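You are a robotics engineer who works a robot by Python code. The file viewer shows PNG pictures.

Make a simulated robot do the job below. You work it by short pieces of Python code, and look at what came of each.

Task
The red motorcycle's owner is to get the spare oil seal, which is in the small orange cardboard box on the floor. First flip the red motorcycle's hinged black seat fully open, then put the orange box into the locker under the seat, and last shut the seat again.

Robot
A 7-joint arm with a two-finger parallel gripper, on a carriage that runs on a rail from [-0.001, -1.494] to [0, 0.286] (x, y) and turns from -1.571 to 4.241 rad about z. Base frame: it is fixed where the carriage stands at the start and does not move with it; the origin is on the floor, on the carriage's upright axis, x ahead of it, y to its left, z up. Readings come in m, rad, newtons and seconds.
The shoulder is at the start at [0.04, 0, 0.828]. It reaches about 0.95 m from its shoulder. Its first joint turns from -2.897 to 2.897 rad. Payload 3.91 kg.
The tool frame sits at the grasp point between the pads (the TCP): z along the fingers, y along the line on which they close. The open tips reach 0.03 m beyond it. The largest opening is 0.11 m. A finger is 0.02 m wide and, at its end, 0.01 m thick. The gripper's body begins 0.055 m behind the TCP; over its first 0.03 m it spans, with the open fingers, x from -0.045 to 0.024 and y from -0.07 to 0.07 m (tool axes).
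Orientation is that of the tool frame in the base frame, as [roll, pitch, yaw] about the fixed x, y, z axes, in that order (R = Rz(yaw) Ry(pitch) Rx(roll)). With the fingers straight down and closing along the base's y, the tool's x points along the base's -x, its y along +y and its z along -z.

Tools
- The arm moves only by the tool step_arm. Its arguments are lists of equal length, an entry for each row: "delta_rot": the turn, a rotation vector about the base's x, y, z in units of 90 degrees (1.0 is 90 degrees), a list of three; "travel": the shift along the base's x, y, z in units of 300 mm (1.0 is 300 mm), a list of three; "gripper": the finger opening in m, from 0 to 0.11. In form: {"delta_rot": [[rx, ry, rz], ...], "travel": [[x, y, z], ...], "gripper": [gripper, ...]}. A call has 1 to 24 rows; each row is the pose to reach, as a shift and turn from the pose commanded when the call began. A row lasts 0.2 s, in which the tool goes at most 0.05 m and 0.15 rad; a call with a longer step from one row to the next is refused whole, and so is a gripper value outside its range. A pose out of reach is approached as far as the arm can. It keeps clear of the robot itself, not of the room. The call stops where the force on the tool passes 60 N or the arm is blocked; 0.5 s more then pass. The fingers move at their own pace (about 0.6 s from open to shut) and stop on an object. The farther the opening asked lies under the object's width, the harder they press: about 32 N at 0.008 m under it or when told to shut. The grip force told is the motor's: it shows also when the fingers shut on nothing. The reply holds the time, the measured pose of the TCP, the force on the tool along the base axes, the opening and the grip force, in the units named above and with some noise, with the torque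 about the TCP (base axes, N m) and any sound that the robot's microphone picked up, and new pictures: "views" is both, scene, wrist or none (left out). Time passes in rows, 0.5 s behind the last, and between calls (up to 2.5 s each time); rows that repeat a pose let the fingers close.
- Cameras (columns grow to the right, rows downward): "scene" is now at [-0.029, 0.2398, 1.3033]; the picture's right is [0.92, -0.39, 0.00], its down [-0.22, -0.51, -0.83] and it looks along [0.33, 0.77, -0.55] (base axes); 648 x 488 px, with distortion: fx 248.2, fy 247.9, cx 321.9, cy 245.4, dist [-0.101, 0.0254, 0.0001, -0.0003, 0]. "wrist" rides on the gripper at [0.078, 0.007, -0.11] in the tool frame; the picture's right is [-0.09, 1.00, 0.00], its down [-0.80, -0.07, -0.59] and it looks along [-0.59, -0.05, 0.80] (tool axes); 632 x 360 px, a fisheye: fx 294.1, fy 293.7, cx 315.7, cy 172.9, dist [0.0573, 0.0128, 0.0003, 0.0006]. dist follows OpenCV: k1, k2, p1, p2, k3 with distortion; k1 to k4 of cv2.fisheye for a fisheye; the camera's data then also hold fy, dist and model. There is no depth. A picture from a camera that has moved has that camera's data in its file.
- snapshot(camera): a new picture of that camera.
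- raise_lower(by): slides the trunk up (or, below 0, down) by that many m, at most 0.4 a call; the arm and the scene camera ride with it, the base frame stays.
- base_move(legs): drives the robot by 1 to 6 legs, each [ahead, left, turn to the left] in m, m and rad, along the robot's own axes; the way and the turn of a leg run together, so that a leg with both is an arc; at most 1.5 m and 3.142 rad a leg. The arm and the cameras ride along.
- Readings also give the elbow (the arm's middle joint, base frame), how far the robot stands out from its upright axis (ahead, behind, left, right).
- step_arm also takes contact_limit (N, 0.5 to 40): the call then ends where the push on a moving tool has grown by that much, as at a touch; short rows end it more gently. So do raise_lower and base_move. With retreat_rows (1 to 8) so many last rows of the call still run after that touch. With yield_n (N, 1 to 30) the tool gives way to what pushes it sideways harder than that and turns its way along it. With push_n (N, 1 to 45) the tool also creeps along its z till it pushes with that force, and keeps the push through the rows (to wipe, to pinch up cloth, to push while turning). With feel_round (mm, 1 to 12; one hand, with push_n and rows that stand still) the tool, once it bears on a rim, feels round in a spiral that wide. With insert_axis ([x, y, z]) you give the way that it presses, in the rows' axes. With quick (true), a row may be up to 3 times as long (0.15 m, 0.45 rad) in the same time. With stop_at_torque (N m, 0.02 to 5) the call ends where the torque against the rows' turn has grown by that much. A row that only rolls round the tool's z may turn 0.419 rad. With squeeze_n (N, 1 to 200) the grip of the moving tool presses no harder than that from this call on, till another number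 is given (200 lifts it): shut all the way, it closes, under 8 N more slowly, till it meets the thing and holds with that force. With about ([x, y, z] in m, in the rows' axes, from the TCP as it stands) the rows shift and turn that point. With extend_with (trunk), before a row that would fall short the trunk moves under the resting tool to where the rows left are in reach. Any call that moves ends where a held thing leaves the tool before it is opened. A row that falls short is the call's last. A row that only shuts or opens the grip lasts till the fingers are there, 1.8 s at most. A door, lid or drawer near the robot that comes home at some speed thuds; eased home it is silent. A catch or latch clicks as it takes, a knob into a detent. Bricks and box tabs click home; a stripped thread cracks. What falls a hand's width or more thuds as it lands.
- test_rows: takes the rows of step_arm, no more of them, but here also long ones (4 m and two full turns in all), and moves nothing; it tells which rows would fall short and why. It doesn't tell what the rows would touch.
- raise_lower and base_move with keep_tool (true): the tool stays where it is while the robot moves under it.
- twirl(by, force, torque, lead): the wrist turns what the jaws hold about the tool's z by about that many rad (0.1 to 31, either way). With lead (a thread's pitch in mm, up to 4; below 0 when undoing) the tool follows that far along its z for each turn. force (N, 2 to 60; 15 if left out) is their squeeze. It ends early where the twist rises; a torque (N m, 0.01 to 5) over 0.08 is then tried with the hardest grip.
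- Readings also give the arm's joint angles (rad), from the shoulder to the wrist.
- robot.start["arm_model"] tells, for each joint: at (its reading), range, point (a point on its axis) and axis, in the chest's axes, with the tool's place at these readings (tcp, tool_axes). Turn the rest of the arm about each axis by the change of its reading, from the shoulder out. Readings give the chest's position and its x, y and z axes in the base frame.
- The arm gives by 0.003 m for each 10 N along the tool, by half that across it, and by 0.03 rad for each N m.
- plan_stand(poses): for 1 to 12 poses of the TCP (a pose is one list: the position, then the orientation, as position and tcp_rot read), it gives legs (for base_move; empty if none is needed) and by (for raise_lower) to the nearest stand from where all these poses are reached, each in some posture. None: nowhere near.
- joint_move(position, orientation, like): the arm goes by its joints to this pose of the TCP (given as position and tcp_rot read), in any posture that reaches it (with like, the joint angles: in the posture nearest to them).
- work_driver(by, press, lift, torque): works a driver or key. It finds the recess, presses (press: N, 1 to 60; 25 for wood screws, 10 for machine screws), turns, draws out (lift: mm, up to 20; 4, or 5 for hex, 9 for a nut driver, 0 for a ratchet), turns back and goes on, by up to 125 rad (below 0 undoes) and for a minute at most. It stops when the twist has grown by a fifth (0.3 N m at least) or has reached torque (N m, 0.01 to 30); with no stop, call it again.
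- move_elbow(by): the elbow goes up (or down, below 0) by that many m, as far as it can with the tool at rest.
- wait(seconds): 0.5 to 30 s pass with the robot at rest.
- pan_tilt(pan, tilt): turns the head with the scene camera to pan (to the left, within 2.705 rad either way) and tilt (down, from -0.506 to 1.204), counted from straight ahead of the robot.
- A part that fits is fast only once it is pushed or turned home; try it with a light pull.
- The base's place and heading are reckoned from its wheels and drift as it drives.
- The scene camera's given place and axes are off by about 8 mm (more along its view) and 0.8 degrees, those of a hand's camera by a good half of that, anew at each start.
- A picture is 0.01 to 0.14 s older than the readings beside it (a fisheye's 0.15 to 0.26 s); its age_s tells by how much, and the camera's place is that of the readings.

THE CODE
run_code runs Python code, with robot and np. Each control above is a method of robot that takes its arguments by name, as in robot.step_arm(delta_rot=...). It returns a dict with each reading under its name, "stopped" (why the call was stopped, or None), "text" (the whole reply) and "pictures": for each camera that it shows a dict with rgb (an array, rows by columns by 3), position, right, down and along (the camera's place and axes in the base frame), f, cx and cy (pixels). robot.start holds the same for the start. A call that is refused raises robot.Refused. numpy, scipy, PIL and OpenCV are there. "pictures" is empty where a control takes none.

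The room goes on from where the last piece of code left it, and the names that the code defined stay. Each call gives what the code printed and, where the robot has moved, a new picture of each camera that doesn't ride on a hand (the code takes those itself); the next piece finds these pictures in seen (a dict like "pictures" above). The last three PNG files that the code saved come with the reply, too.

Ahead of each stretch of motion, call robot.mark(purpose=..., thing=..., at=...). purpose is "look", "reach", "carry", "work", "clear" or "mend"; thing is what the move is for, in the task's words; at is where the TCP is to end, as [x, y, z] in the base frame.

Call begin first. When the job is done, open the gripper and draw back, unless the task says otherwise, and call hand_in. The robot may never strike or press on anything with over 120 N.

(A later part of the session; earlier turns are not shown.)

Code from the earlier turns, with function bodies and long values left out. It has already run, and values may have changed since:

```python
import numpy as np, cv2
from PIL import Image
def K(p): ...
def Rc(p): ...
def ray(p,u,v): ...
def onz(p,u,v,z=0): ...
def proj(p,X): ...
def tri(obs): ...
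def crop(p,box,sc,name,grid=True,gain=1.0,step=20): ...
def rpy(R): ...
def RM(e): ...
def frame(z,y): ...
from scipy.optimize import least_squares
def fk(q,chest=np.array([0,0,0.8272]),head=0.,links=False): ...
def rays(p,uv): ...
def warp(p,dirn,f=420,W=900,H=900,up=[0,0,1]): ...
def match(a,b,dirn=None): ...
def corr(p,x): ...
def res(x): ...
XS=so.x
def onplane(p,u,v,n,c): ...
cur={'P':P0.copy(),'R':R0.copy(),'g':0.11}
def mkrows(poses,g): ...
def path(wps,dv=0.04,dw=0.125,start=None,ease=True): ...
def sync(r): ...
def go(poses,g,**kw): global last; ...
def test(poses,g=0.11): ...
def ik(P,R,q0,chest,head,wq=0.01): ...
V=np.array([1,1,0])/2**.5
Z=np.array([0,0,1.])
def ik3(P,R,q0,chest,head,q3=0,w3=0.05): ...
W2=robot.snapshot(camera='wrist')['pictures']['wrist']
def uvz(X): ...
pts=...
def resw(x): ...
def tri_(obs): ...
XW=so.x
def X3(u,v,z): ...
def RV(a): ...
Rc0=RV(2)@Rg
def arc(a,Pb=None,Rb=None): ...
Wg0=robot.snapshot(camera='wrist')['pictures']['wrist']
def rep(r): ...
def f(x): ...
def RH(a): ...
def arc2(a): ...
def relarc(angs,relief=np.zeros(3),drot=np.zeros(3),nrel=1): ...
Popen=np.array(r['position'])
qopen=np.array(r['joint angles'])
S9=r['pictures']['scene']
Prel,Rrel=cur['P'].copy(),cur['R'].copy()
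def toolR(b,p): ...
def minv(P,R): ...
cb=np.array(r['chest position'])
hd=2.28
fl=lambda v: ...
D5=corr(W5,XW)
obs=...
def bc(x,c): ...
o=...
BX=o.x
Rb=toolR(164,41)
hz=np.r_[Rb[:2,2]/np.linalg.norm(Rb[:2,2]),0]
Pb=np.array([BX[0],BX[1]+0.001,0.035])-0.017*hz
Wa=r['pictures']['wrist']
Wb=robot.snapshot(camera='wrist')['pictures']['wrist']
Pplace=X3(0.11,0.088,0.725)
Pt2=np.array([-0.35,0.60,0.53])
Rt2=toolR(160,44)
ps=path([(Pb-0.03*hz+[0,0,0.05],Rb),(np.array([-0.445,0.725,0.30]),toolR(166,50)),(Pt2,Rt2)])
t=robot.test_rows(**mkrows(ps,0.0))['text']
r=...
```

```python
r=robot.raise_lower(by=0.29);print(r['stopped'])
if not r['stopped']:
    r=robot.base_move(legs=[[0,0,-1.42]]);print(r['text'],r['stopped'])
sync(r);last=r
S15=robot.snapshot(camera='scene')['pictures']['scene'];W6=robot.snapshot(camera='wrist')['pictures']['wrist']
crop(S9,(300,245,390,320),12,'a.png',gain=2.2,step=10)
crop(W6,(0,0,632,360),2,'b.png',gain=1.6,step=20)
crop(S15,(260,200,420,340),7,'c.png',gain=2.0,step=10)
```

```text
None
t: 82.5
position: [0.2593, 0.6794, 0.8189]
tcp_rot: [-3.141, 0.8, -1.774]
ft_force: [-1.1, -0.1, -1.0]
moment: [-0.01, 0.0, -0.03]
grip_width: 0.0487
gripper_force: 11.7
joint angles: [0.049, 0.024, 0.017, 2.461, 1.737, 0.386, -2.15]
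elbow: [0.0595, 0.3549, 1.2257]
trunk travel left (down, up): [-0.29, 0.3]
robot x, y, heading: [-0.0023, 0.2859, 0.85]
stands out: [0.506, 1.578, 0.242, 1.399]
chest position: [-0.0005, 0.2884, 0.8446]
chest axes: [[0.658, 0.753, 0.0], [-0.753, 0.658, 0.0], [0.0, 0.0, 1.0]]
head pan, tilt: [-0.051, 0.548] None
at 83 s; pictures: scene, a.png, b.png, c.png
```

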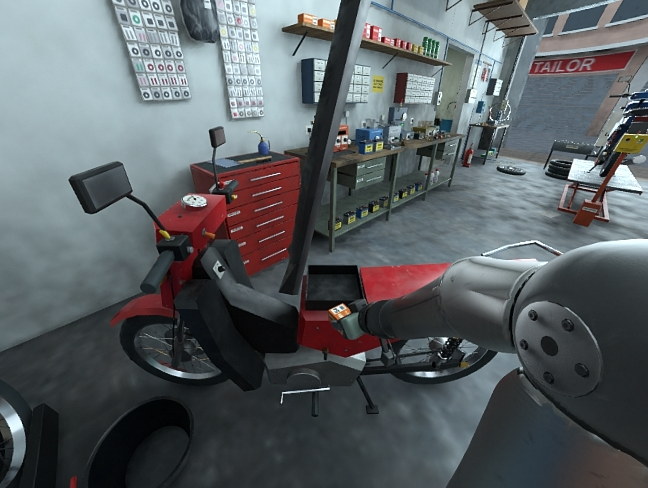

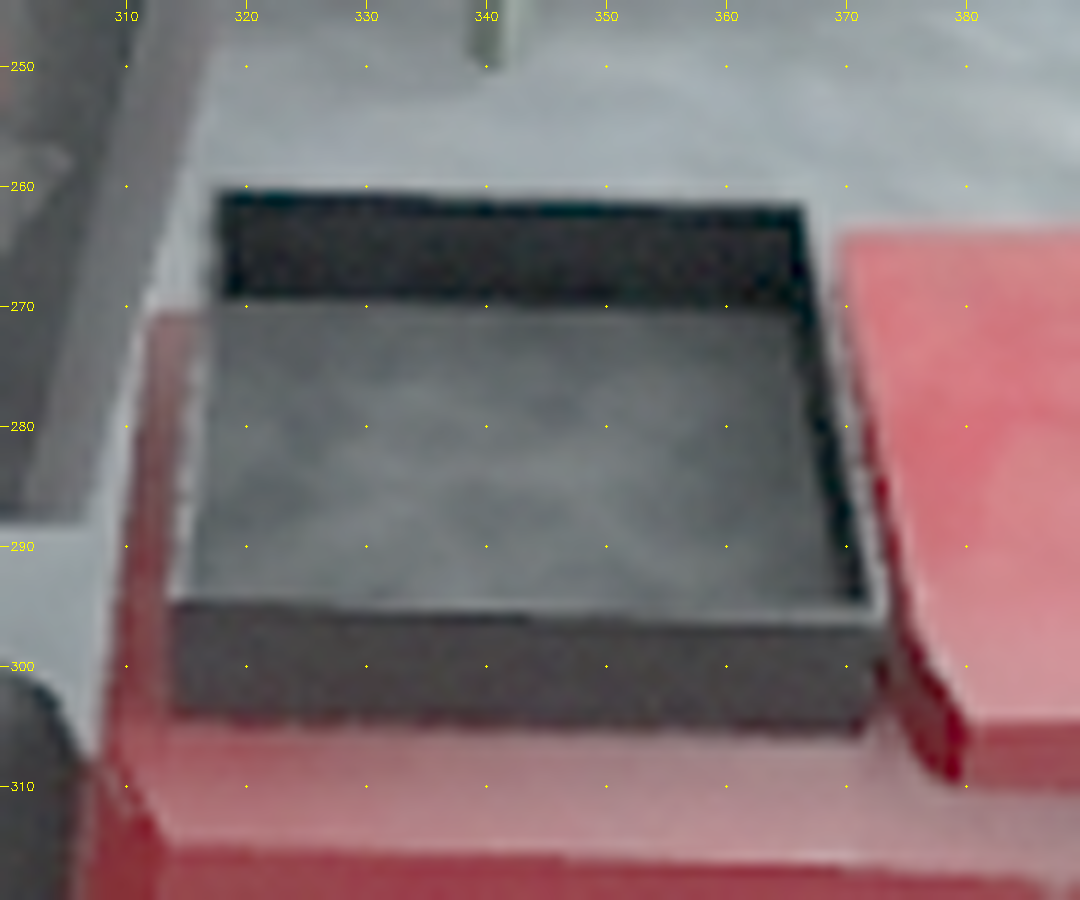

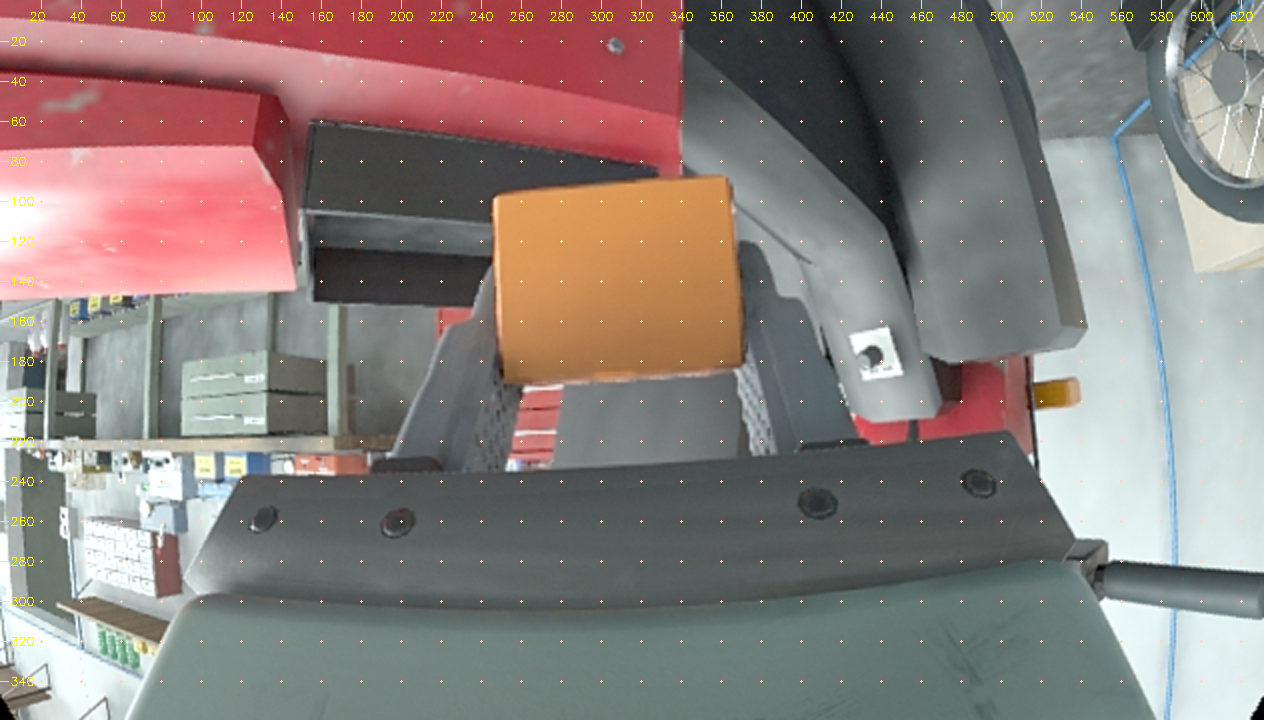

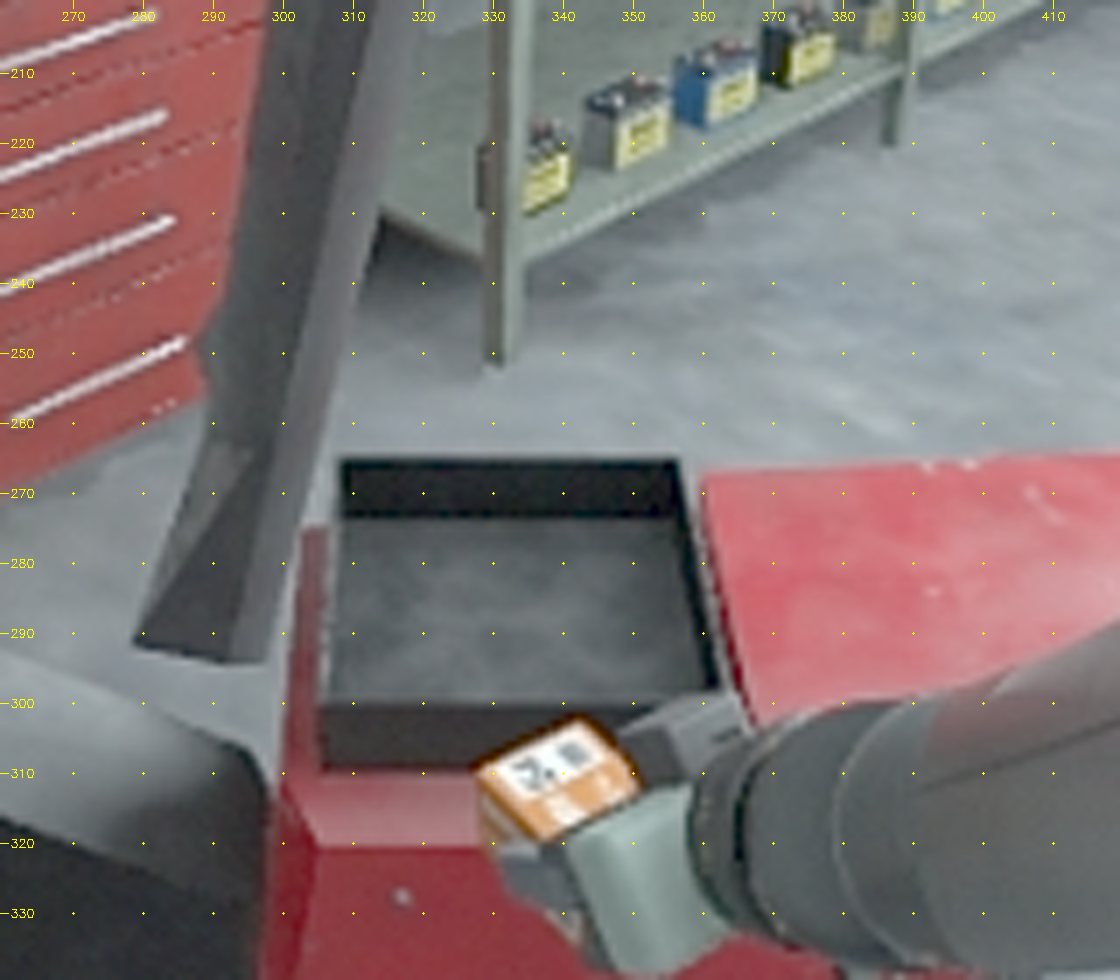

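```python
C9,C15,D6=corr(S9,XS),corr(S15,XS),corr(W6,XW)
for k,v in {'near rear top':[(C9,373.3,296.2),(D6,150.5,104)],'near rear bot':[(C9,372,306),(D6,155,60)],'far rear top':[(C9,366.3,261.7),(C15,356.5,265),(D6,156,149.5)],'far rear floor':[(C9,365.2,270.5),(C15,355.5,273.5),(D6,156,123)],'near front bot':[(C9,313.7,304.3),(C15,305.3,309.7),(D6,328,83)],'screw':[(C9,324.7,322.7),(C15,317,327.6),(D6,307.5,22)]}.items():
    X,e=tri(v);print(k,uvz(X),np.abs(e).max())
Rp=toolR(66,41.5)
ps=path([(X3(0.115,0.03,0.81),toolR(69,42)),(X3(0.115,0.09,0.775),Rp),(X3(0.115,0.092,0.745),Rp)]);test(ps+[(X3(0.115,0.092,0.72),Rp)],0)
```

```text
near rear top [0.204  0.0111 0.7291] 1.7
near rear bot [0.2052 0.0135 0.6812] 1.2
far rear top [0.1989 0.2127 0.725 ] 1.7
far rear floor [0.1996 0.2135 0.6808] 2.8
near front bot [0.0044 0.0159 0.6751] 1.0
screw [ 0.0447 -0.0107  0.6134] 0.5
10 every row is in reach
at 83 s; pictures: scene
```

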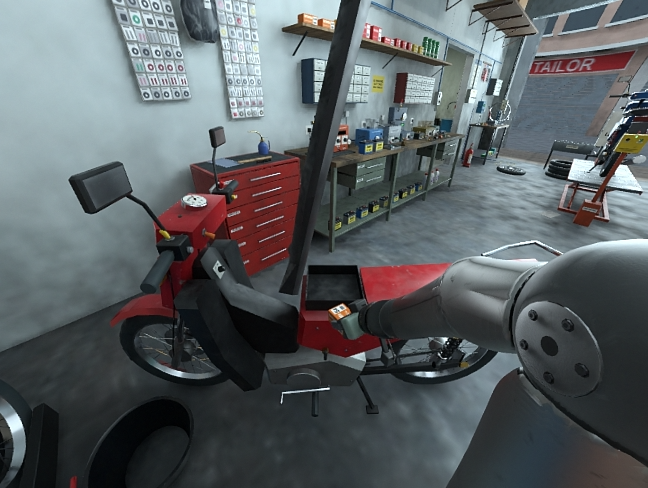

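```python
Rp=toolR(61,41.5);Pplace=X3(0.115,0.10,0.717)
robot.mark(purpose='carry',thing='small orange cardboard box',at=fl(Pplace))
ps=path([(X3(0.115,0.04,0.81),toolR(66,42)),(X3(0.115,0.097,0.778),Rp),(X3(0.115,0.10,0.745),Rp)])
t=robot.test_rows(**mkrows(ps+[(Pplace,Rp)],0.0))['text'];print(t)
if 'every row' in t:
    r=go(ps,0.0)
    if not r['stopped'] and np.linalg.norm(r['ft_force'])<3:
        r=go([(X3(0.115,0.10,z),Rp) for z in [0.74,0.735]+list(np.arange(0.732,0.70,-0.003))],0.0,contact_limit=3,views='both')
    print(uvz(r['position']))
    crop(robot.snapshot(camera='scene')['pictures']['scene'],(260,200,420,340),7,'c.png',gain=2.0,step=10)
    Image.fromarray(robot.snapshot(camera='wrist')['pictures']['wrist']['rgb'][::-1,::-1]).resize((1264,720)).save('b.png')
```

```text
every row is in reach
t: 85.5
position: [0.4265, 0.8652, 0.7451]
tcp_rot: [-3.141, 0.846, -2.073]
ft_force: [0.4, -1.0, -0.8]
moment: [-0.02, 0.02, 0.0]
grip_width: 0.0487
gripper_force: 11.5
joint angles: [-0.199, 0.654, -0.197, 1.773, 2.129, 0.244, -2.168]
elbow: [0.1606, 0.5414, 1.1234]
joints allow a turn about the tool's z of: [5.934, -2.269]
trunk travel left (down, up): [-0.29, 0.3]
robot x, y, heading: [-0.0023, 0.2859, 0.85]
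stands out: [0.75, 1.579, 0.242, 1.398]
chest position: [-0.0005, 0.2884, 0.8446]
chest axes: [[0.6575, 0.7534, 0.0], [-0.7534, 0.6575, 0.0], [0.0, 0.0, 1.0]]
head pan, tilt: [-0.051, 0.548]
stopped None err [-0.0005 -0.0002  0.0001] [-0.0006 -0.0001  0.0035]
t: 87.9
position: [0.428, 0.8654, 0.7194]
tcp_rot: [-3.14, 0.845, -2.075]
ft_force: [-1.1, 0.0, -0.1]
moment: [0.04, -0.03, 0.03]
grip_width: 0.0487
gripper_force: 12.2
joint angles: [-0.243, 0.71, -0.258, 1.775, 2.241, 0.302, -2.25]
elbow: [0.1593, 0.5612, 1.1099]
joints allow a turn about the tool's z of: [5.934, -2.094]
trunk travel left (down, up): [-0.29, 0.3]
robot x, y, heading: [-0.0023, 0.2859, 0.85]
stands out: [0.751, 1.579, 0.242, 1.398]
chest position: [-0.0006, 0.2884, 0.8441]
chest axes: [[0.6575, 0.7534, 0.0], [-0.7534, 0.6575, 0.0], [0.0, 0.0, 1.0]]
head pan, tilt: [-0.051, 0.548]
stopped in row 10: the force on the tool changed by as much as was asked; the commanded pose now lies on the row's line, as far along as the tool got
stopped stopped in row 10: the force on the tool changed by as much as was asked; the commanded pose now lies on the row's line, as far along as the tool got err [0.001  0.     0.0174] [-0.0018 -0.0002  0.0007]
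[0.1157 0.1007 0.7194]
at 88 s; pictures: scene, c.png, b.png
```

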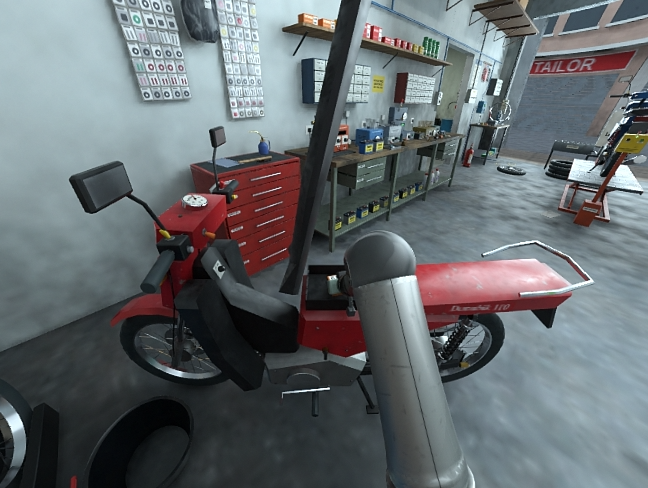

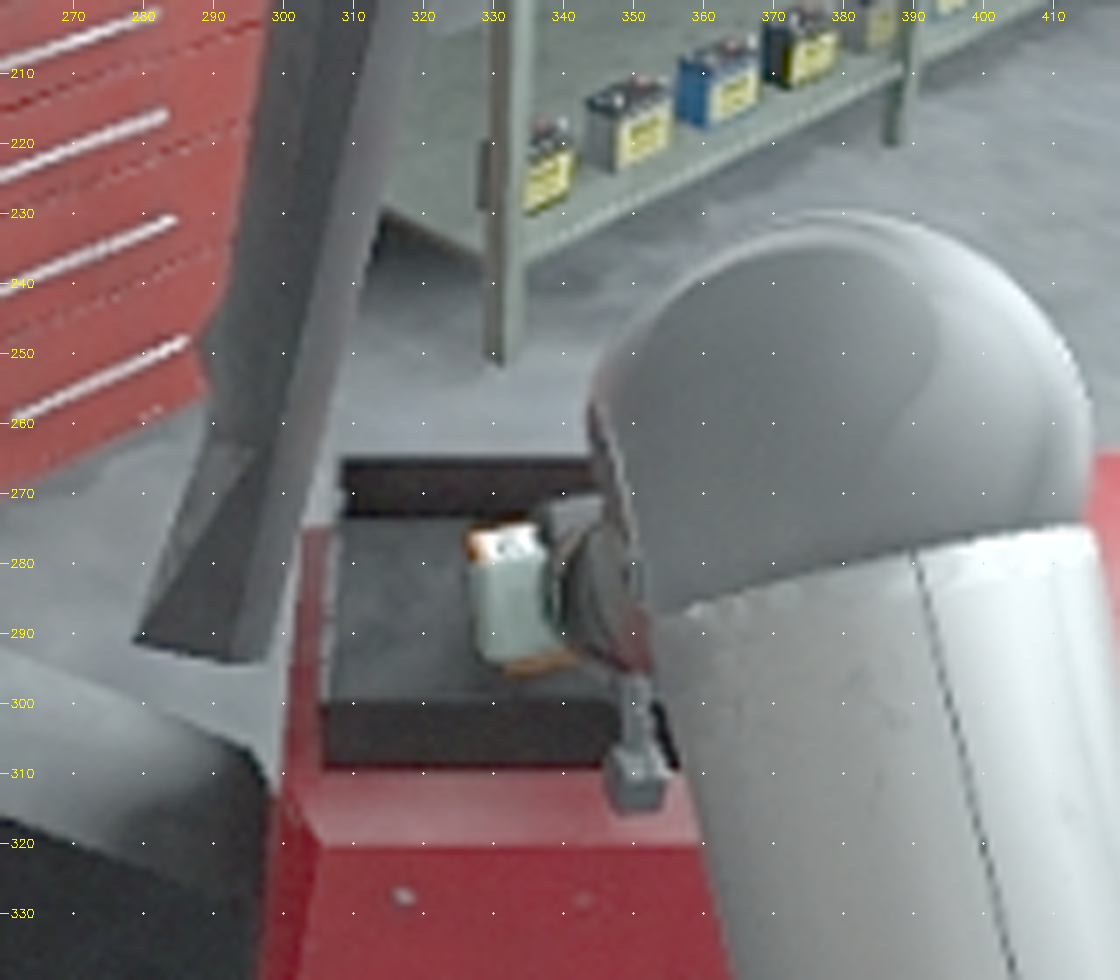

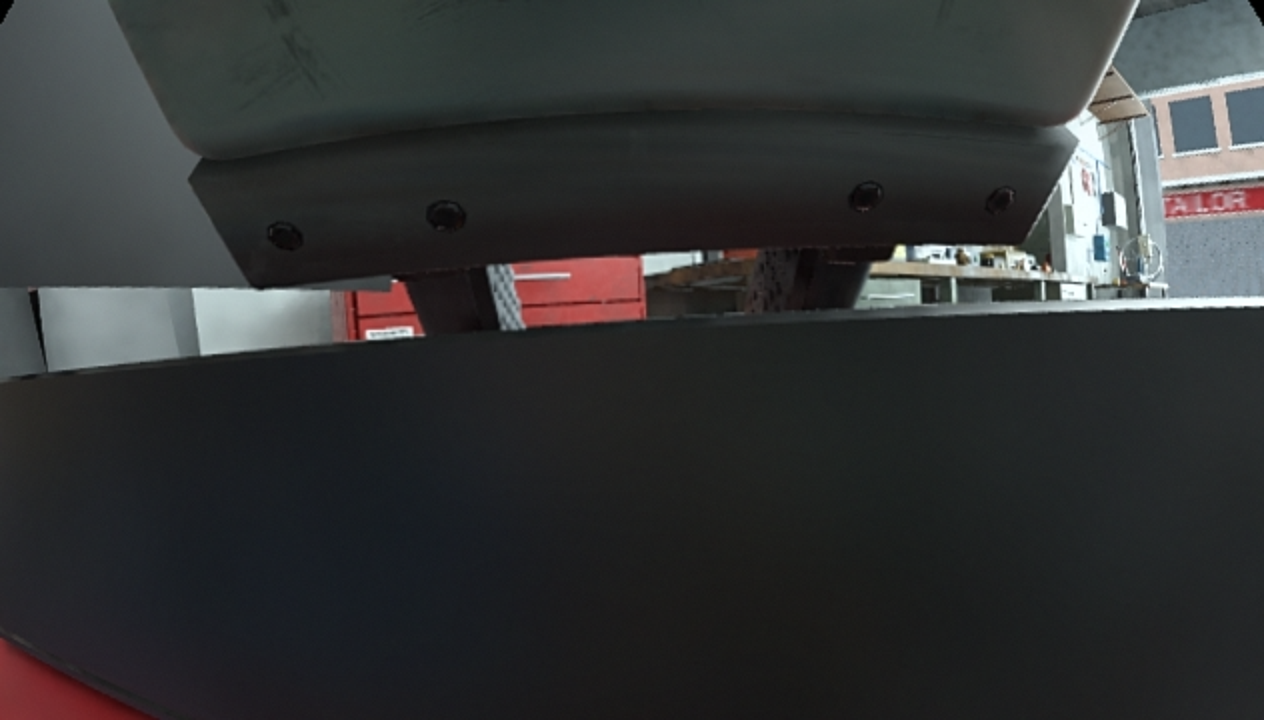

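```python
Pout=X3(0.125,-0.075,0.92);Rout=toolR(56,36)
robot.mark(purpose='clear',thing='small orange cardboard box',at=fl(Pout))
r=go([(cur['P'],cur['R'])],0.088)
ps=path([(X3(0.118,0.078,0.78),Rp),(Pout,Rout)])
t=robot.test_rows(**mkrows(ps,0.088))['text'];print(t)
if 'every row' in t:
    r=go(ps,0.088)
S16=robot.snapshot(camera='scene')['pictures']['scene']
crop(S16,(260,200,420,340),7,'c.png',gain=2.0,step=10)
Image.fromarray(robot.snapshot(camera='wrist')['pictures']['wrist']['rgb'][::-1,::-1]).resize((1264,720)).save('b.png')
qb=np.array(r['joint angles']);c2=np.array(r['chest position'])
Ppre2=Popen-0.095*V
qt,e1,e2=ik3(Ppre2,Rrel,qopen,c2,0.853);print(qt)
for a in np.linspace(0,1,9):
    P,R=fk(qb+(qt-qb)*a,c2,0.853);print([uvz(P+R@[0,y,0.03]) for y in (0.055,-0.055)])
mm=match(C9,C15);dd=[]
for a,b,X in mm:
    if a[1]<170 and a[0]>400: da,db=ray(C9,*a),ray(C15,*b);dd.append(np.arctan2(db[1],db[0])-np.arctan2(da[1],da[0]))
print('heading drift',len(dd),np.median(dd))
```

```text
t: 88.5
position: [0.4266, 0.8642, 0.7189]
tcp_rot: [-3.14, 0.845, -2.075]
ft_force: [-0.1, -0.7, 0.0]
mean force: [0.0, -0.06, -0.25]
moment: [0.01, -0.02, -0.01]
grip_width: 0.0881
gripper_force: 0.1
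joint angles: [-0.244, 0.71, -0.262, 1.778, 2.244, 0.304, -2.251]
elbow: [0.1586, 0.5584, 1.1092]
joints allow a turn about the tool's z of: [5.934, -2.094]
trunk travel left (down, up): [-0.29, 0.3]
robot x, y, heading: [-0.0023, 0.2859, 0.85]
stands out: [0.754, 1.579, 0.242, 1.398]
chest position: [-0.0006, 0.2884, 0.8441]
chest axes: [[0.6575, 0.7534, 0.0], [-0.7534, 0.6575, 0.0], [0.0, 0.0, 1.0]]
head pan, tilt: [-0.051, 0.548]
stopped None err [-0.0014 -0.0012 -0.0005] [0. 0. 0.]
every row is in reach
t: 90.8
position: [0.3091, 0.7328, 0.9195]
tcp_rot: [3.133, 0.941, -2.164]
ft_force: [-0.1, -0.3, 0.4]
moment: [-0.01, -0.01, 0.0]
grip_width: 0.0881
gripper_force: 0.1
joint angles: [-0.304, -0.035, -0.188, 2.244, 2.131, 0.012, -2.142]
elbow: [0.0416, 0.3362, 1.2249]
joints allow a turn about the tool's z of: [5.76, -1.047]
trunk travel left (down, up): [-0.29, 0.3]
robot x, y, heading: [-0.0023, 0.2859, 0.85]
stands out: [0.574, 1.579, 0.242, 1.398]
chest position: [-0.0006, 0.2884, 0.8441]
chest axes: [[0.6575, 0.7534, 0.0], [-0.7534, 0.6575, 0.0], [0.0, 0.0, 1.0]]
head pan, tilt: [-0.051, 0.548]
stopped None err [-0.0013 -0.0018 -0.0005] [0.0016 0.005  0.0072]
[-0.4789 -0.1731  0.0002  1.8882  1.3683 -0.6044 -1.0991]
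[array([ 0.0659, -0.0647,  0.9022]), array([ 0.1738, -0.043 ,  0.9018])]
[array([ 0.0565, -0.057 ,  0.9268]), array([ 0.165 , -0.0387,  0.9272])]
[array([ 0.0478, -0.0491,  0.9554]), array([ 0.1569, -0.035 ,  0.9563])]
[array([ 0.0396, -0.0418,  0.9885]), array([ 0.1492, -0.0322,  0.989 ])]
[array([ 0.0315, -0.0358,  1.0263]), array([ 0.1414, -0.031 ,  1.0252])]
[array([ 0.0236, -0.0324,  1.0689]), array([ 0.1335, -0.0319,  1.0645])]
[array([ 0.0157, -0.0326,  1.116 ]), array([ 0.1252, -0.0355,  1.1067])]
[array([ 0.0081, -0.0375,  1.1672]), array([ 0.1168, -0.0425,  1.151 ])]
[array([ 0.0013, -0.0484,  1.2215]), array([ 0.1084, -0.0532,  1.1971])]
heading drift 302 -1.3212329848022453e-05
at 91 s; pictures: scene, c.png, b.png
```

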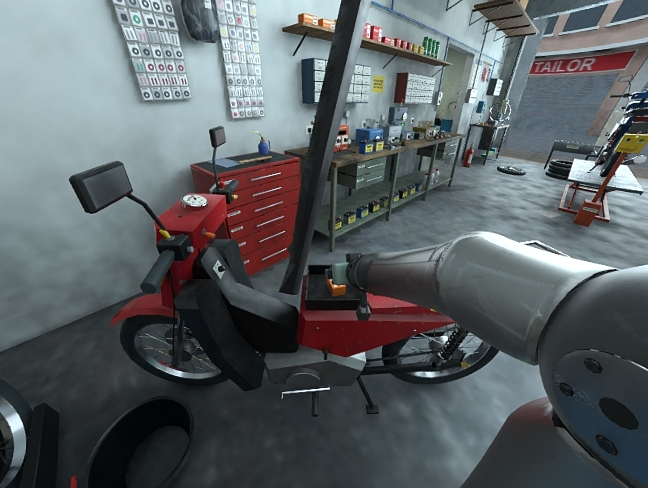

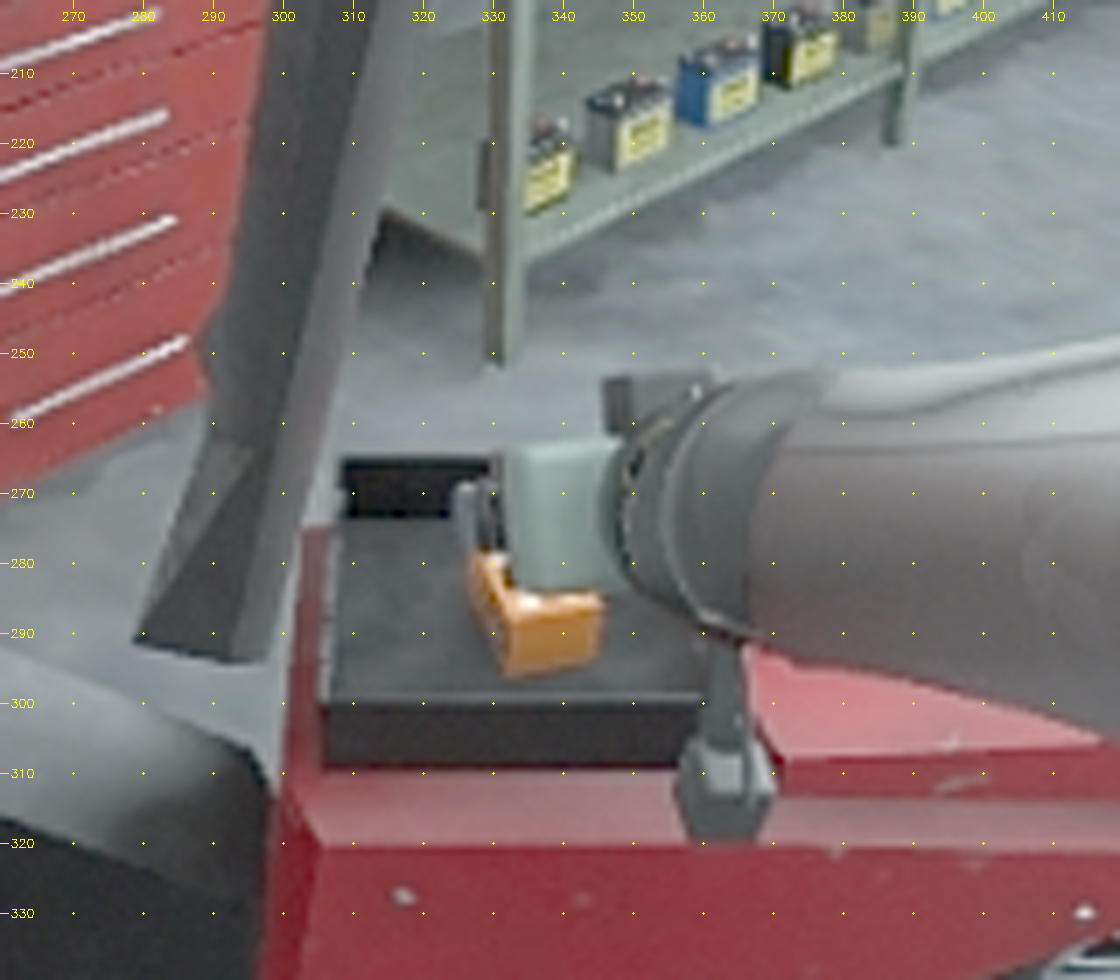

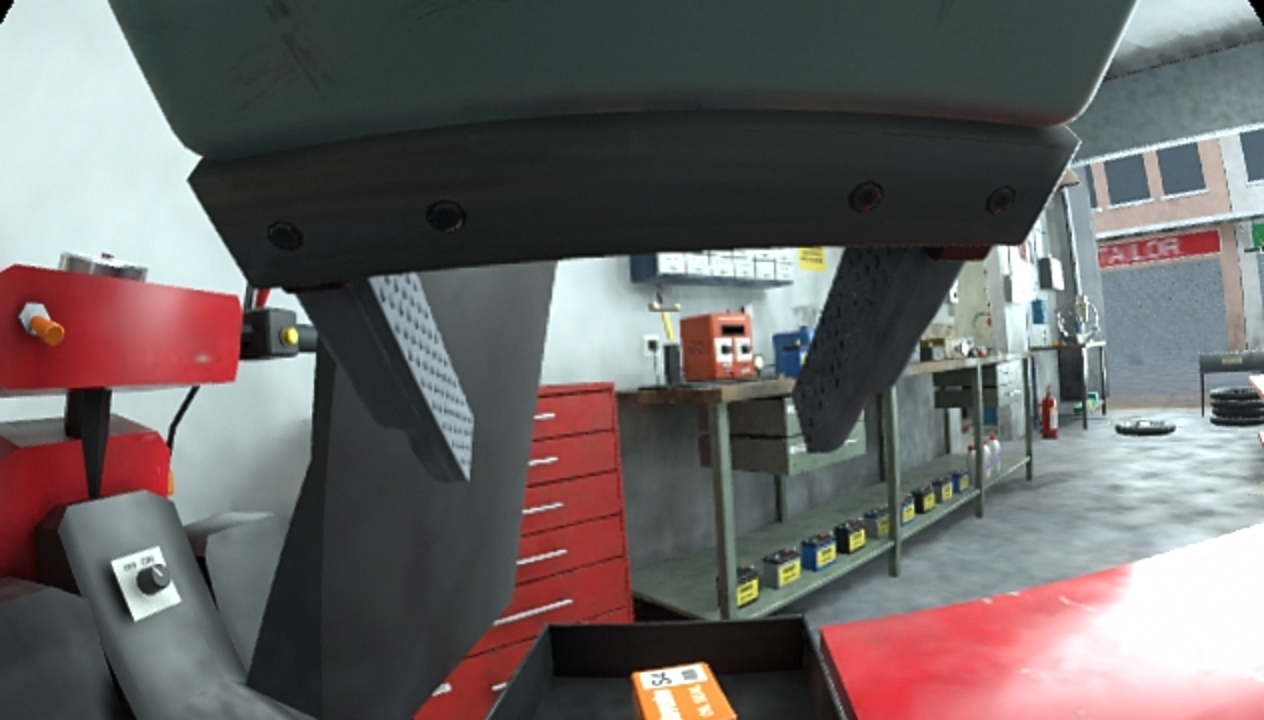

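```python
H=X3(-0.017,0.012,0.7405)
Pcl=X3(0.4544,0.018,0.7928)
def arc3(a): return (H+RH(a)@(Pcl-H),RH(a)@Rc0)
Pg2,Rg2=arc3(75.05);print(uvz(Pg2),uvz(Popen))
Ppre2=Pg2-0.09*V
ps=path([(X3(0.085,-0.088,1.09),toolR(50,14)),(Ppre2,Rg2)])
test(ps+[(Pg2,Rg2)]+[arc3(a) for a in (65,55,45,30,15,0)])
```

```text
[0.0541 0.0124 1.2095] [0.0535 0.0142 1.2095]
16 would fall short: row 5, 6, 7, 8, 9, 10, 11 (row 5: the arm would meet the robot's body; short by 0.025 m and 0.052 rad; another posture of the arm reaches the last pose; with extend_with the robot looks for a place from which the rows are in reach)
at 91 s; pictures: scene
```

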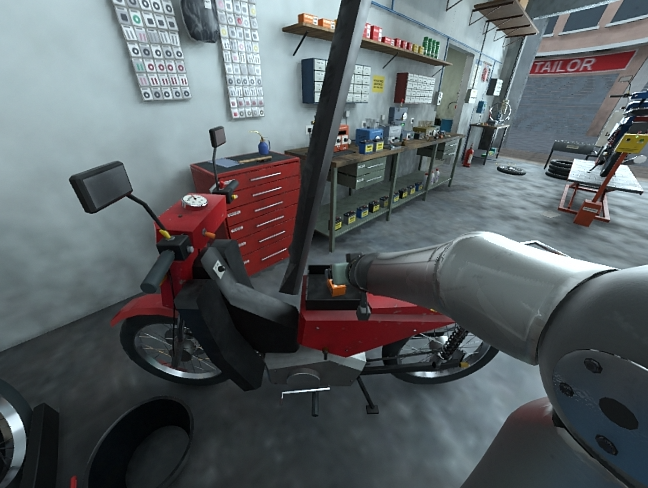

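```python
tail=[(Pg2,Rg2)]+[arc3(a) for a in (65,55,45,30,15,0)]
Ppre2=Pg2-0.08*V
for w in ([],[(X3(0.10,-0.075,1.06),toolR(44,24))],[(X3(0.115,-0.075,1.0),toolR(46,36))]):
    test(path(w+[(Ppre2,Rg2)])+tail)
for back,q3 in ((0.11,-0.15),(0.12,-0.15)):
    qt,e1,e2=ik3(Pg2-back*V,Rg2,qopen,c2,0.853,q3=q3);print(qt,[round(float(minv(*fk(qb+(qt-qb)*a,c2,0.853))),3) for a in np.linspace(0,1,9)])
```

```text
16 would fall short: row 5, 6, 7, 8, 9, 10, 11 (row 5: the arm would meet the robot's body; short by 0.012 m and 0.035 rad; another posture of the arm reaches the last pose; with extend_with the robot looks for a place from which the rows are in reach)
16 every row is in reach
16 every row is in reach
[-0.6591 -0.2301 -0.1484  1.9471  1.2901 -0.5972 -1.0581] [-0.041, -0.04, -0.038, -0.038, -0.039, -0.042, -0.047, -0.055, -0.067]
[-0.6801 -0.2532 -0.1482  1.9664  1.3024 -0.6178 -1.0731] [-0.041, -0.041, -0.041, -0.042, -0.044, -0.048, -0.055, -0.064, -0.077]
at 91 s; pictures: scene
```

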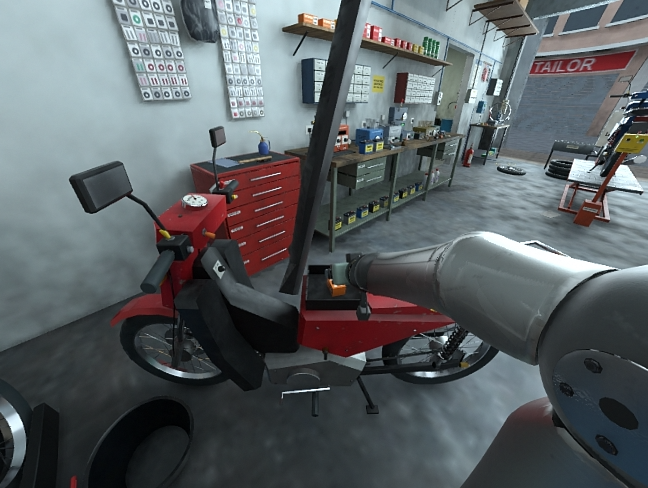

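```python
robot.mark(purpose='reach',thing="red motorcycle's black seat",at=fl(Pg2))
cur['P']=cur['P']+np.array([-0.0013,-0.0015,-0.0005])
r=go(path([(X3(0.115,-0.075,1.0),toolR(46,36)),(Ppre2,Rg2)]),0.09)
test(tail)
Image.fromarray(robot.snapshot(camera='wrist')['pictures']['wrist']['rgb']).save('b.png')
crop(robot.snapshot(camera='scene')['pictures']['scene'],(260,200,420,340),7,'c.png',gain=2.0,step=10)
```

```text
t: 93.1
position: [0.2649, 0.7902, 1.2112]
tcp_rot: [1.527, 1.345, 2.335]
ft_force: [0.0, -0.2, 0.1]
moment: [0.04, -0.02, -0.01]
grip_width: 0.0909
gripper_force: 0.0
joint angles: [-0.449, -0.164, -0.021, 1.883, 1.265, -0.497, -1.011]
elbow: [0.021, 0.2936, 1.2262]
joints allow a turn about the tool's z of: [4.014, -1.92]
trunk travel left (down, up): [-0.289, 0.301]
robot x, y, heading: [-0.0023, 0.2859, 0.85]
stands out: [0.584, 1.579, 0.242, 1.398]
chest position: [-0.0003, 0.2879, 0.8446]
chest axes: [[0.6575, 0.7534, 0.0], [-0.7534, 0.6575, 0.0], [0.0, 0.0, 1.0]]
head pan, tilt: [-0.051, 0.548]
stopped None err [-0.0006  0.0002  0.0017] [-0.003   0.0022  0.0111]
7 every row is in reach
at 93 s; pictures: scene, b.png, c.png
```

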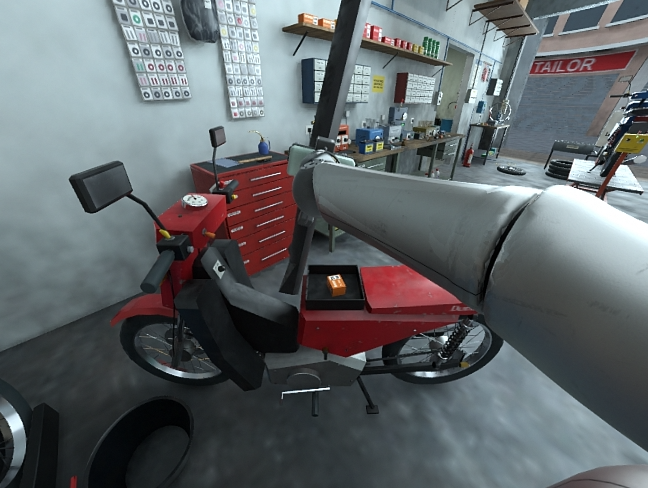

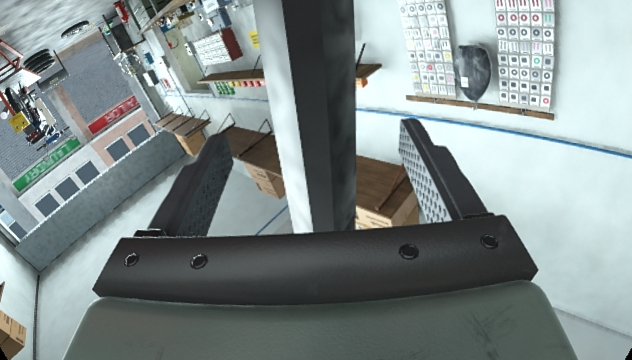

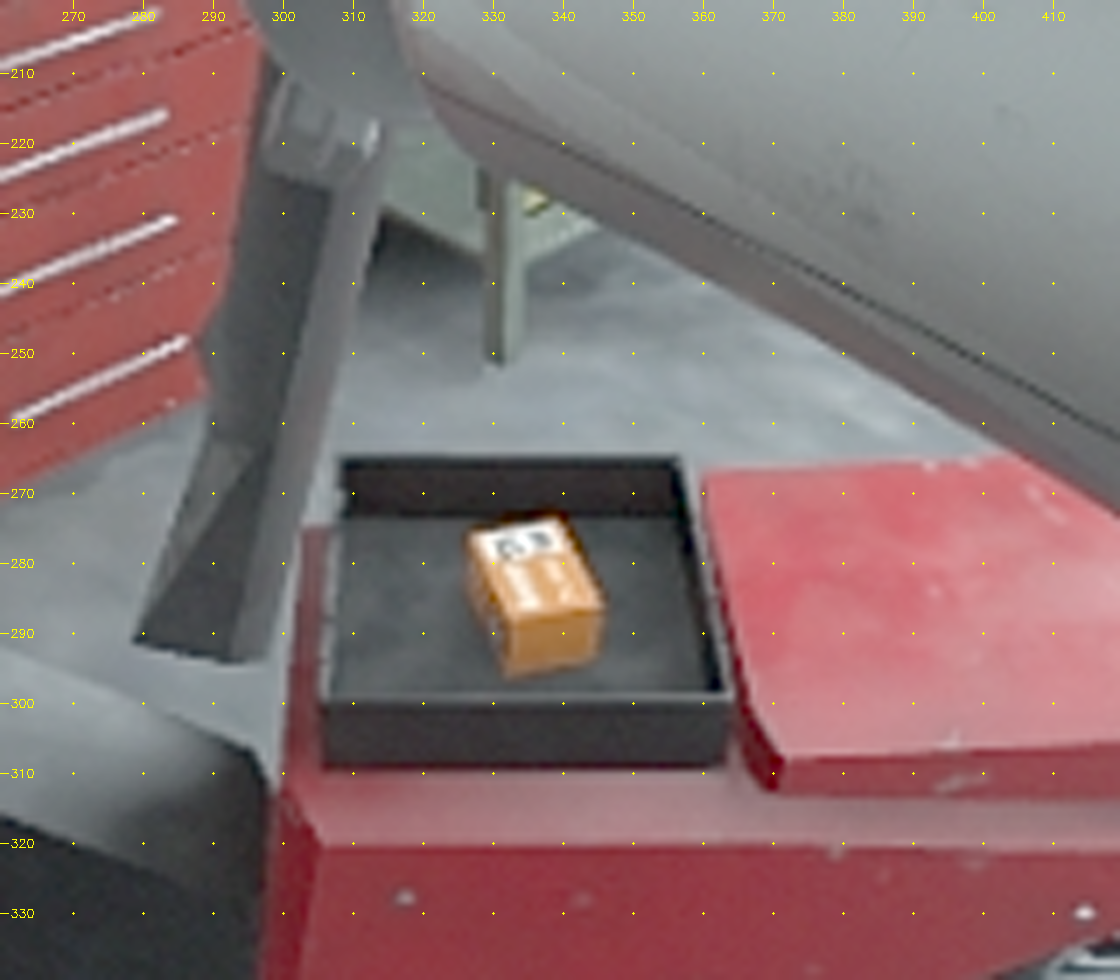

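```python
r=go(path([(Pg2,Rg2)],dv=0.028),0.088)
ok=not r['stopped'] and np.linalg.norm(r['ft_force'])<4
if ok:
    r=go([(Pg2,Rg2)],0.0,squeeze_n=20);rep(r)
    ok=0.055<r['grip_width']<0.066
if ok:
    robot.mark(purpose='work',thing="red motorcycle's black seat",at=fl(Pcl))
    angs=[74,72,69]+list(np.linspace(65,13,14))+[9.5,7,5,3.5,2.5]
    ps=[arc3(a) for a in angs]
    t=robot.test_rows(**mkrows(ps+[arc3(-1)],0.0))['text'];print(t)
    if 'every row' in t:
        r=go(ps,0.0,views='both');rep(r)
        Image.fromarray(np.vstack([Wg0['rgb'],r['pictures']['wrist']['rgb']])).save('b.png')
```

```text
t: 94.4
position: [0.3229, 0.8477, 1.2098]
tcp_rot: [1.53, 1.344, 2.328]
ft_force: [-0.8, -0.7, 0.6]
moment: [0.02, 0.01, -0.02]
grip_width: 0.0879
gripper_force: 0.1
joint angles: [-0.4, 0.031, -0.068, 1.684, 1.213, -0.414, -0.96]
elbow: [0.0421, 0.3672, 1.2217]
joints allow a turn about the tool's z of: [3.84, -2.094]
trunk travel left (down, up): [-0.289, 0.301]
robot x, y, heading: [-0.0023, 0.2859, 0.85]
stands out: [0.666, 1.579, 0.242, 1.398]
chest position: [-0.0003, 0.2879, 0.8446]
chest axes: [[0.6575, 0.7534, 0.0], [-0.7534, 0.6575, 0.0], [0.0, 0.0, 1.0]]
head pan, tilt: [-0.051, 0.548]
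stopped None err [0.0009 0.0012 0.0003] [-0.0027  0.0034  0.0012]
t: 95.9
position: [0.3229, 0.8464, 1.2106]
tcp_rot: [1.532, 1.346, 2.34]
ft_force: [-1.1, -0.1, 0.1]
mean force: [-0.2, 0.1, -0.02]
moment: [-0.15, 0.01, -0.79]
grip_width: 0.06
gripper_force: 19.8
joint angles: [-0.4, 0.028, -0.068, 1.688, 1.206, -0.407, -0.955]
elbow: [0.0458, 0.3624, 1.2223]
joints allow a turn about the tool's z of: [3.84, -2.094]
trunk travel left (down, up): [-0.289, 0.301]
robot x, y, heading: [-0.0023, 0.2859, 0.85]
stands out: [0.664, 1.579, 0.242, 1.398]
chest position: [-0.0003, 0.2879, 0.8446]
chest axes: [[0.6575, 0.7534, 0.0], [-0.7534, 0.6575, 0.0], [0.0, 0.0, 1.0]]
head pan, tilt: [-0.051, 0.548]
stopped None err [ 0.0009 -0.0001  0.0011] [-0.0045  0.0024  0.0113]
uvz [0.0548 0.0129 1.2106] roll 75.1 r 0.4756 ang 74.8 F tool [ 0.0571  0.7309 -0.8321] M tool [ 0.795  -0.0634 -0.1034]
every row is in reach
t: 100.7
position: [0.6081, 0.5686, 0.811]
tcp_rot: [1.56, 0.066, 2.365]
ft_force: [3.1, 2.9, 0.3]
moment: [0.22, 0.15, 0.09]
grip_width: 0.0601
gripper_force: 19.9
joint angles: [0.241, 0.723, -0.461, 2.042, -0.524, -1.356, 1.976]
elbow: [0.2616, 0.464, 1.1068]
joints allow a turn about the tool's z of: [3.84, -6.283]
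trunk travel left (down, up): [-0.289, 0.301]
robot x, y, heading: [-0.0023, 0.2859, 0.85]
stands out: [0.642, 1.579, 0.242, 1.398]
chest position: [0.0001, 0.2881, 0.8447]
chest axes: [[0.6575, 0.7535, -0.0005], [-0.7535, 0.6575, 0.0002], [0.0005, 0.0002, 1.0]]
head pan, tilt: [-0.051, 0.548]
stopped None err [ 0.001  -0.0007 -0.0023] [0.016  0.0018 0.0096]
uvz [0.4529 0.0182 0.811 ] roll 1.8 r 0.4752 ang 2.1 F tool [-0.1982  0.2418  4.2441] M tool [-0.0576  0.0836  0.2621]
at 101 s; pictures: scene, b.png
```

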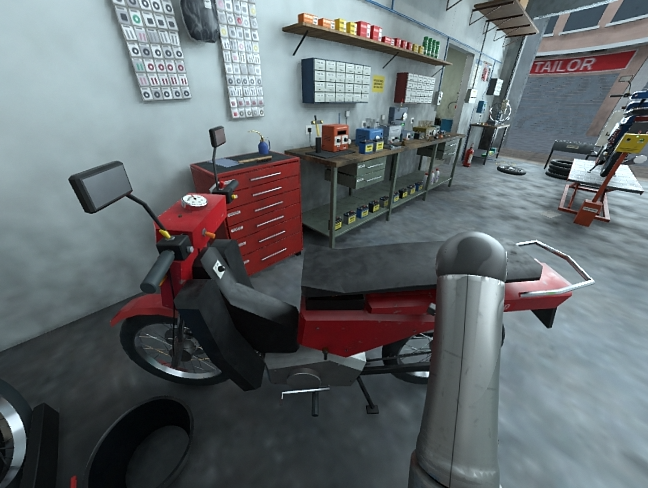

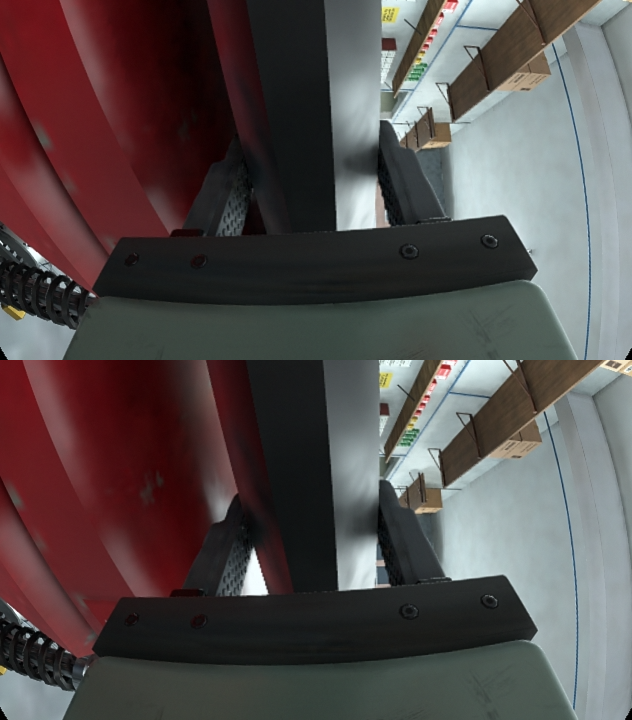

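```python
r=go([arc3(a) for a in np.arange(2.05,-2.6,-0.4)],0.0,contact_limit=18,views='both');rep(r)
Image.fromarray(np.vstack([Wg0['rgb'],robot.snapshot(camera='wrist')['pictures']['wrist']['rgb']])).save('b.png')
```

```text
t: 103.4
position: [0.6106, 0.5668, 0.7927]
tcp_rot: [1.563, 0.026, 2.36]
ft_force: [-0.7, 0.4, 2.9]
moment: [-0.34, 0.01, 0.04]
grip_width: 0.0601
gripper_force: 19.7
joint angles: [0.269, 0.763, -0.428, 2.032, -0.51, -1.377, 1.99]
elbow: [0.2755, 0.4631, 1.0962]
joints allow a turn about the tool's z of: [3.665, -6.283]
trunk travel left (down, up): [-0.29, 0.3]
robot x, y, heading: [-0.0023, 0.2859, 0.85]
stands out: [0.642, 1.579, 0.242, 1.398]
chest position: [-0.0004, 0.2879, 0.8447]
chest axes: [[0.6575, 0.7534, 0.0001], [-0.7534, 0.6575, -0.0001], [-0.0001, -0.0001, 1.0]]
head pan, tilt: [-0.051, 0.548]
heard: click
stopped in row 11: the force on the tool changed by as much as was asked; the commanded pose now lies on the row's line, as far along as the tool got
stopped stopped in row 11: the force on the tool changed by as much as was asked; the commanded pose now lies on the row's line, as far along as the tool got err [0.0003 0.0006 0.0193] [-0.0167 -0.0287  0.0039]
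uvz [0.4559 0.0187 0.7927] roll -0.5 r 0.4758 ang -0.2 F tool [ 0.703   2.9208 -0.1864] M tool [ 0.2472  0.0483 -0.232 ]
at 103 s; pictures: scene, b.png
```

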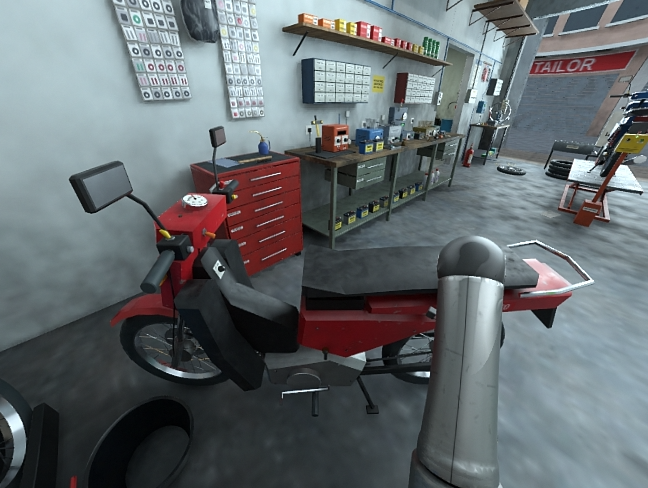

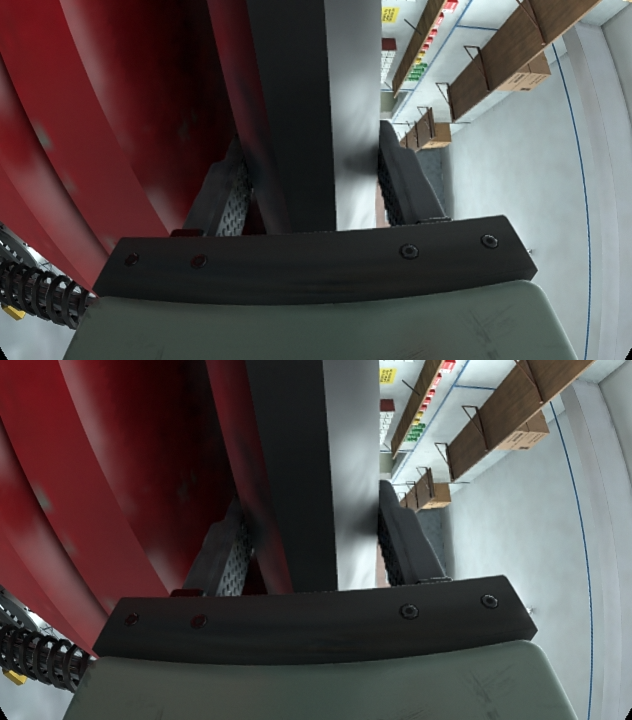

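```python
Pend=X3(0.455,-0.135,0.80)
robot.mark(purpose='clear',thing="red motorcycle's black seat",at=fl(Pend))
r=go([(cur['P'],cur['R'])],0.075);sync(r)
if np.linalg.norm(r['ft_force'])<4:
    ps=path([(X3(0.455,-0.04,0.794),Rc0),(Pend,Rc0)],dv=0.03)
    r=go(ps,[0.075 if uvz(P)[1]>-0.1 else 0.11 for P,R in ps])
Wf=robot.snapshot(camera='wrist')['pictures']['wrist'];Sf=robot.snapshot(camera='scene')['pictures']['scene'];Cf=corr(Sf,XS)
Image.fromarray(np.vstack([W2['rgb'],Wf['rgb']])).save('b.png')
im=cv2.resize(Sf['rgb'][200:360,280:620],None,fx=4,fy=4,interpolation=cv2.INTER_CUBIC)
for k in ('seatRLlow','seatRLtop','kinkL','seatFRtop'):
    u,v=proj(Cf,tri(pts[k])[0])[0];cv2.circle(im,(int((u-279.5)*4),int((v-199.5)*4)),4,(0,255,0),1)
Image.fromarray(im).save('a.png')
```

```text
t: 103.7
position: [0.6095, 0.5669, 0.7897]
tcp_rot: [1.564, 0.01, 2.361]
ft_force: [0.2, -0.9, -0.5]
mean force: [-0.03, 0.35, 1.1]
moment: [-0.02, 0.01, 0.01]
grip_width: 0.0746
gripper_force: 0.1
joint angles: [0.272, 0.764, -0.424, 2.032, -0.51, -1.375, 2.0]
elbow: [0.2735, 0.4658, 1.095]
joints allow a turn about the tool's z of: [3.665, -6.283]
trunk travel left (down, up): [-0.29, 0.3]
robot x, y, heading: [-0.0023, 0.2859, 0.85]
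stands out: [0.642, 1.579, 0.242, 1.398]
chest position: [-0.0003, 0.2879, 0.8447]
chest axes: [[0.6575, 0.7534, 0.0], [-0.7534, 0.6575, 0.0], [0.0, 0.0, 1.0]]
head pan, tilt: [-0.051, 0.548]
stopped None err [-0.0011  0.0001 -0.003 ] [0.0106 0.0121 0.001 ]
t: 105.5
position: [0.5016, 0.4585, 0.8023]
tcp_rot: [1.572, 0.03, 2.357]
ft_force: [0.3, 0.1, -0.2]
moment: [0.0, 0.03, 0.05]
grip_width: 0.11
gripper_force: 0.1
joint angles: [0.363, 0.625, -0.553, 2.419, -0.717, -1.655, 1.883]
elbow: [0.2561, 0.4175, 1.1348]
joints allow a turn about the tool's z of: [1.222, -5.411]
trunk travel left (down, up): [-0.29, 0.3]
robot x, y, heading: [-0.0023, 0.2859, 0.85]
stands out: [0.489, 1.579, 0.242, 1.398]
chest position: [-0.0004, 0.2889, 0.8441]
chest axes: [[0.6575, 0.7534, 0.0], [-0.7534, 0.6575, 0.0], [0.0, 0.0, 1.0]]
head pan, tilt: [-0.051, 0.548]
stopped None err [ 0.0003 -0.0003  0.0023] [0.0026 0.0043 0.0008]
at 105 s; pictures: scene, b.png, a.png
```

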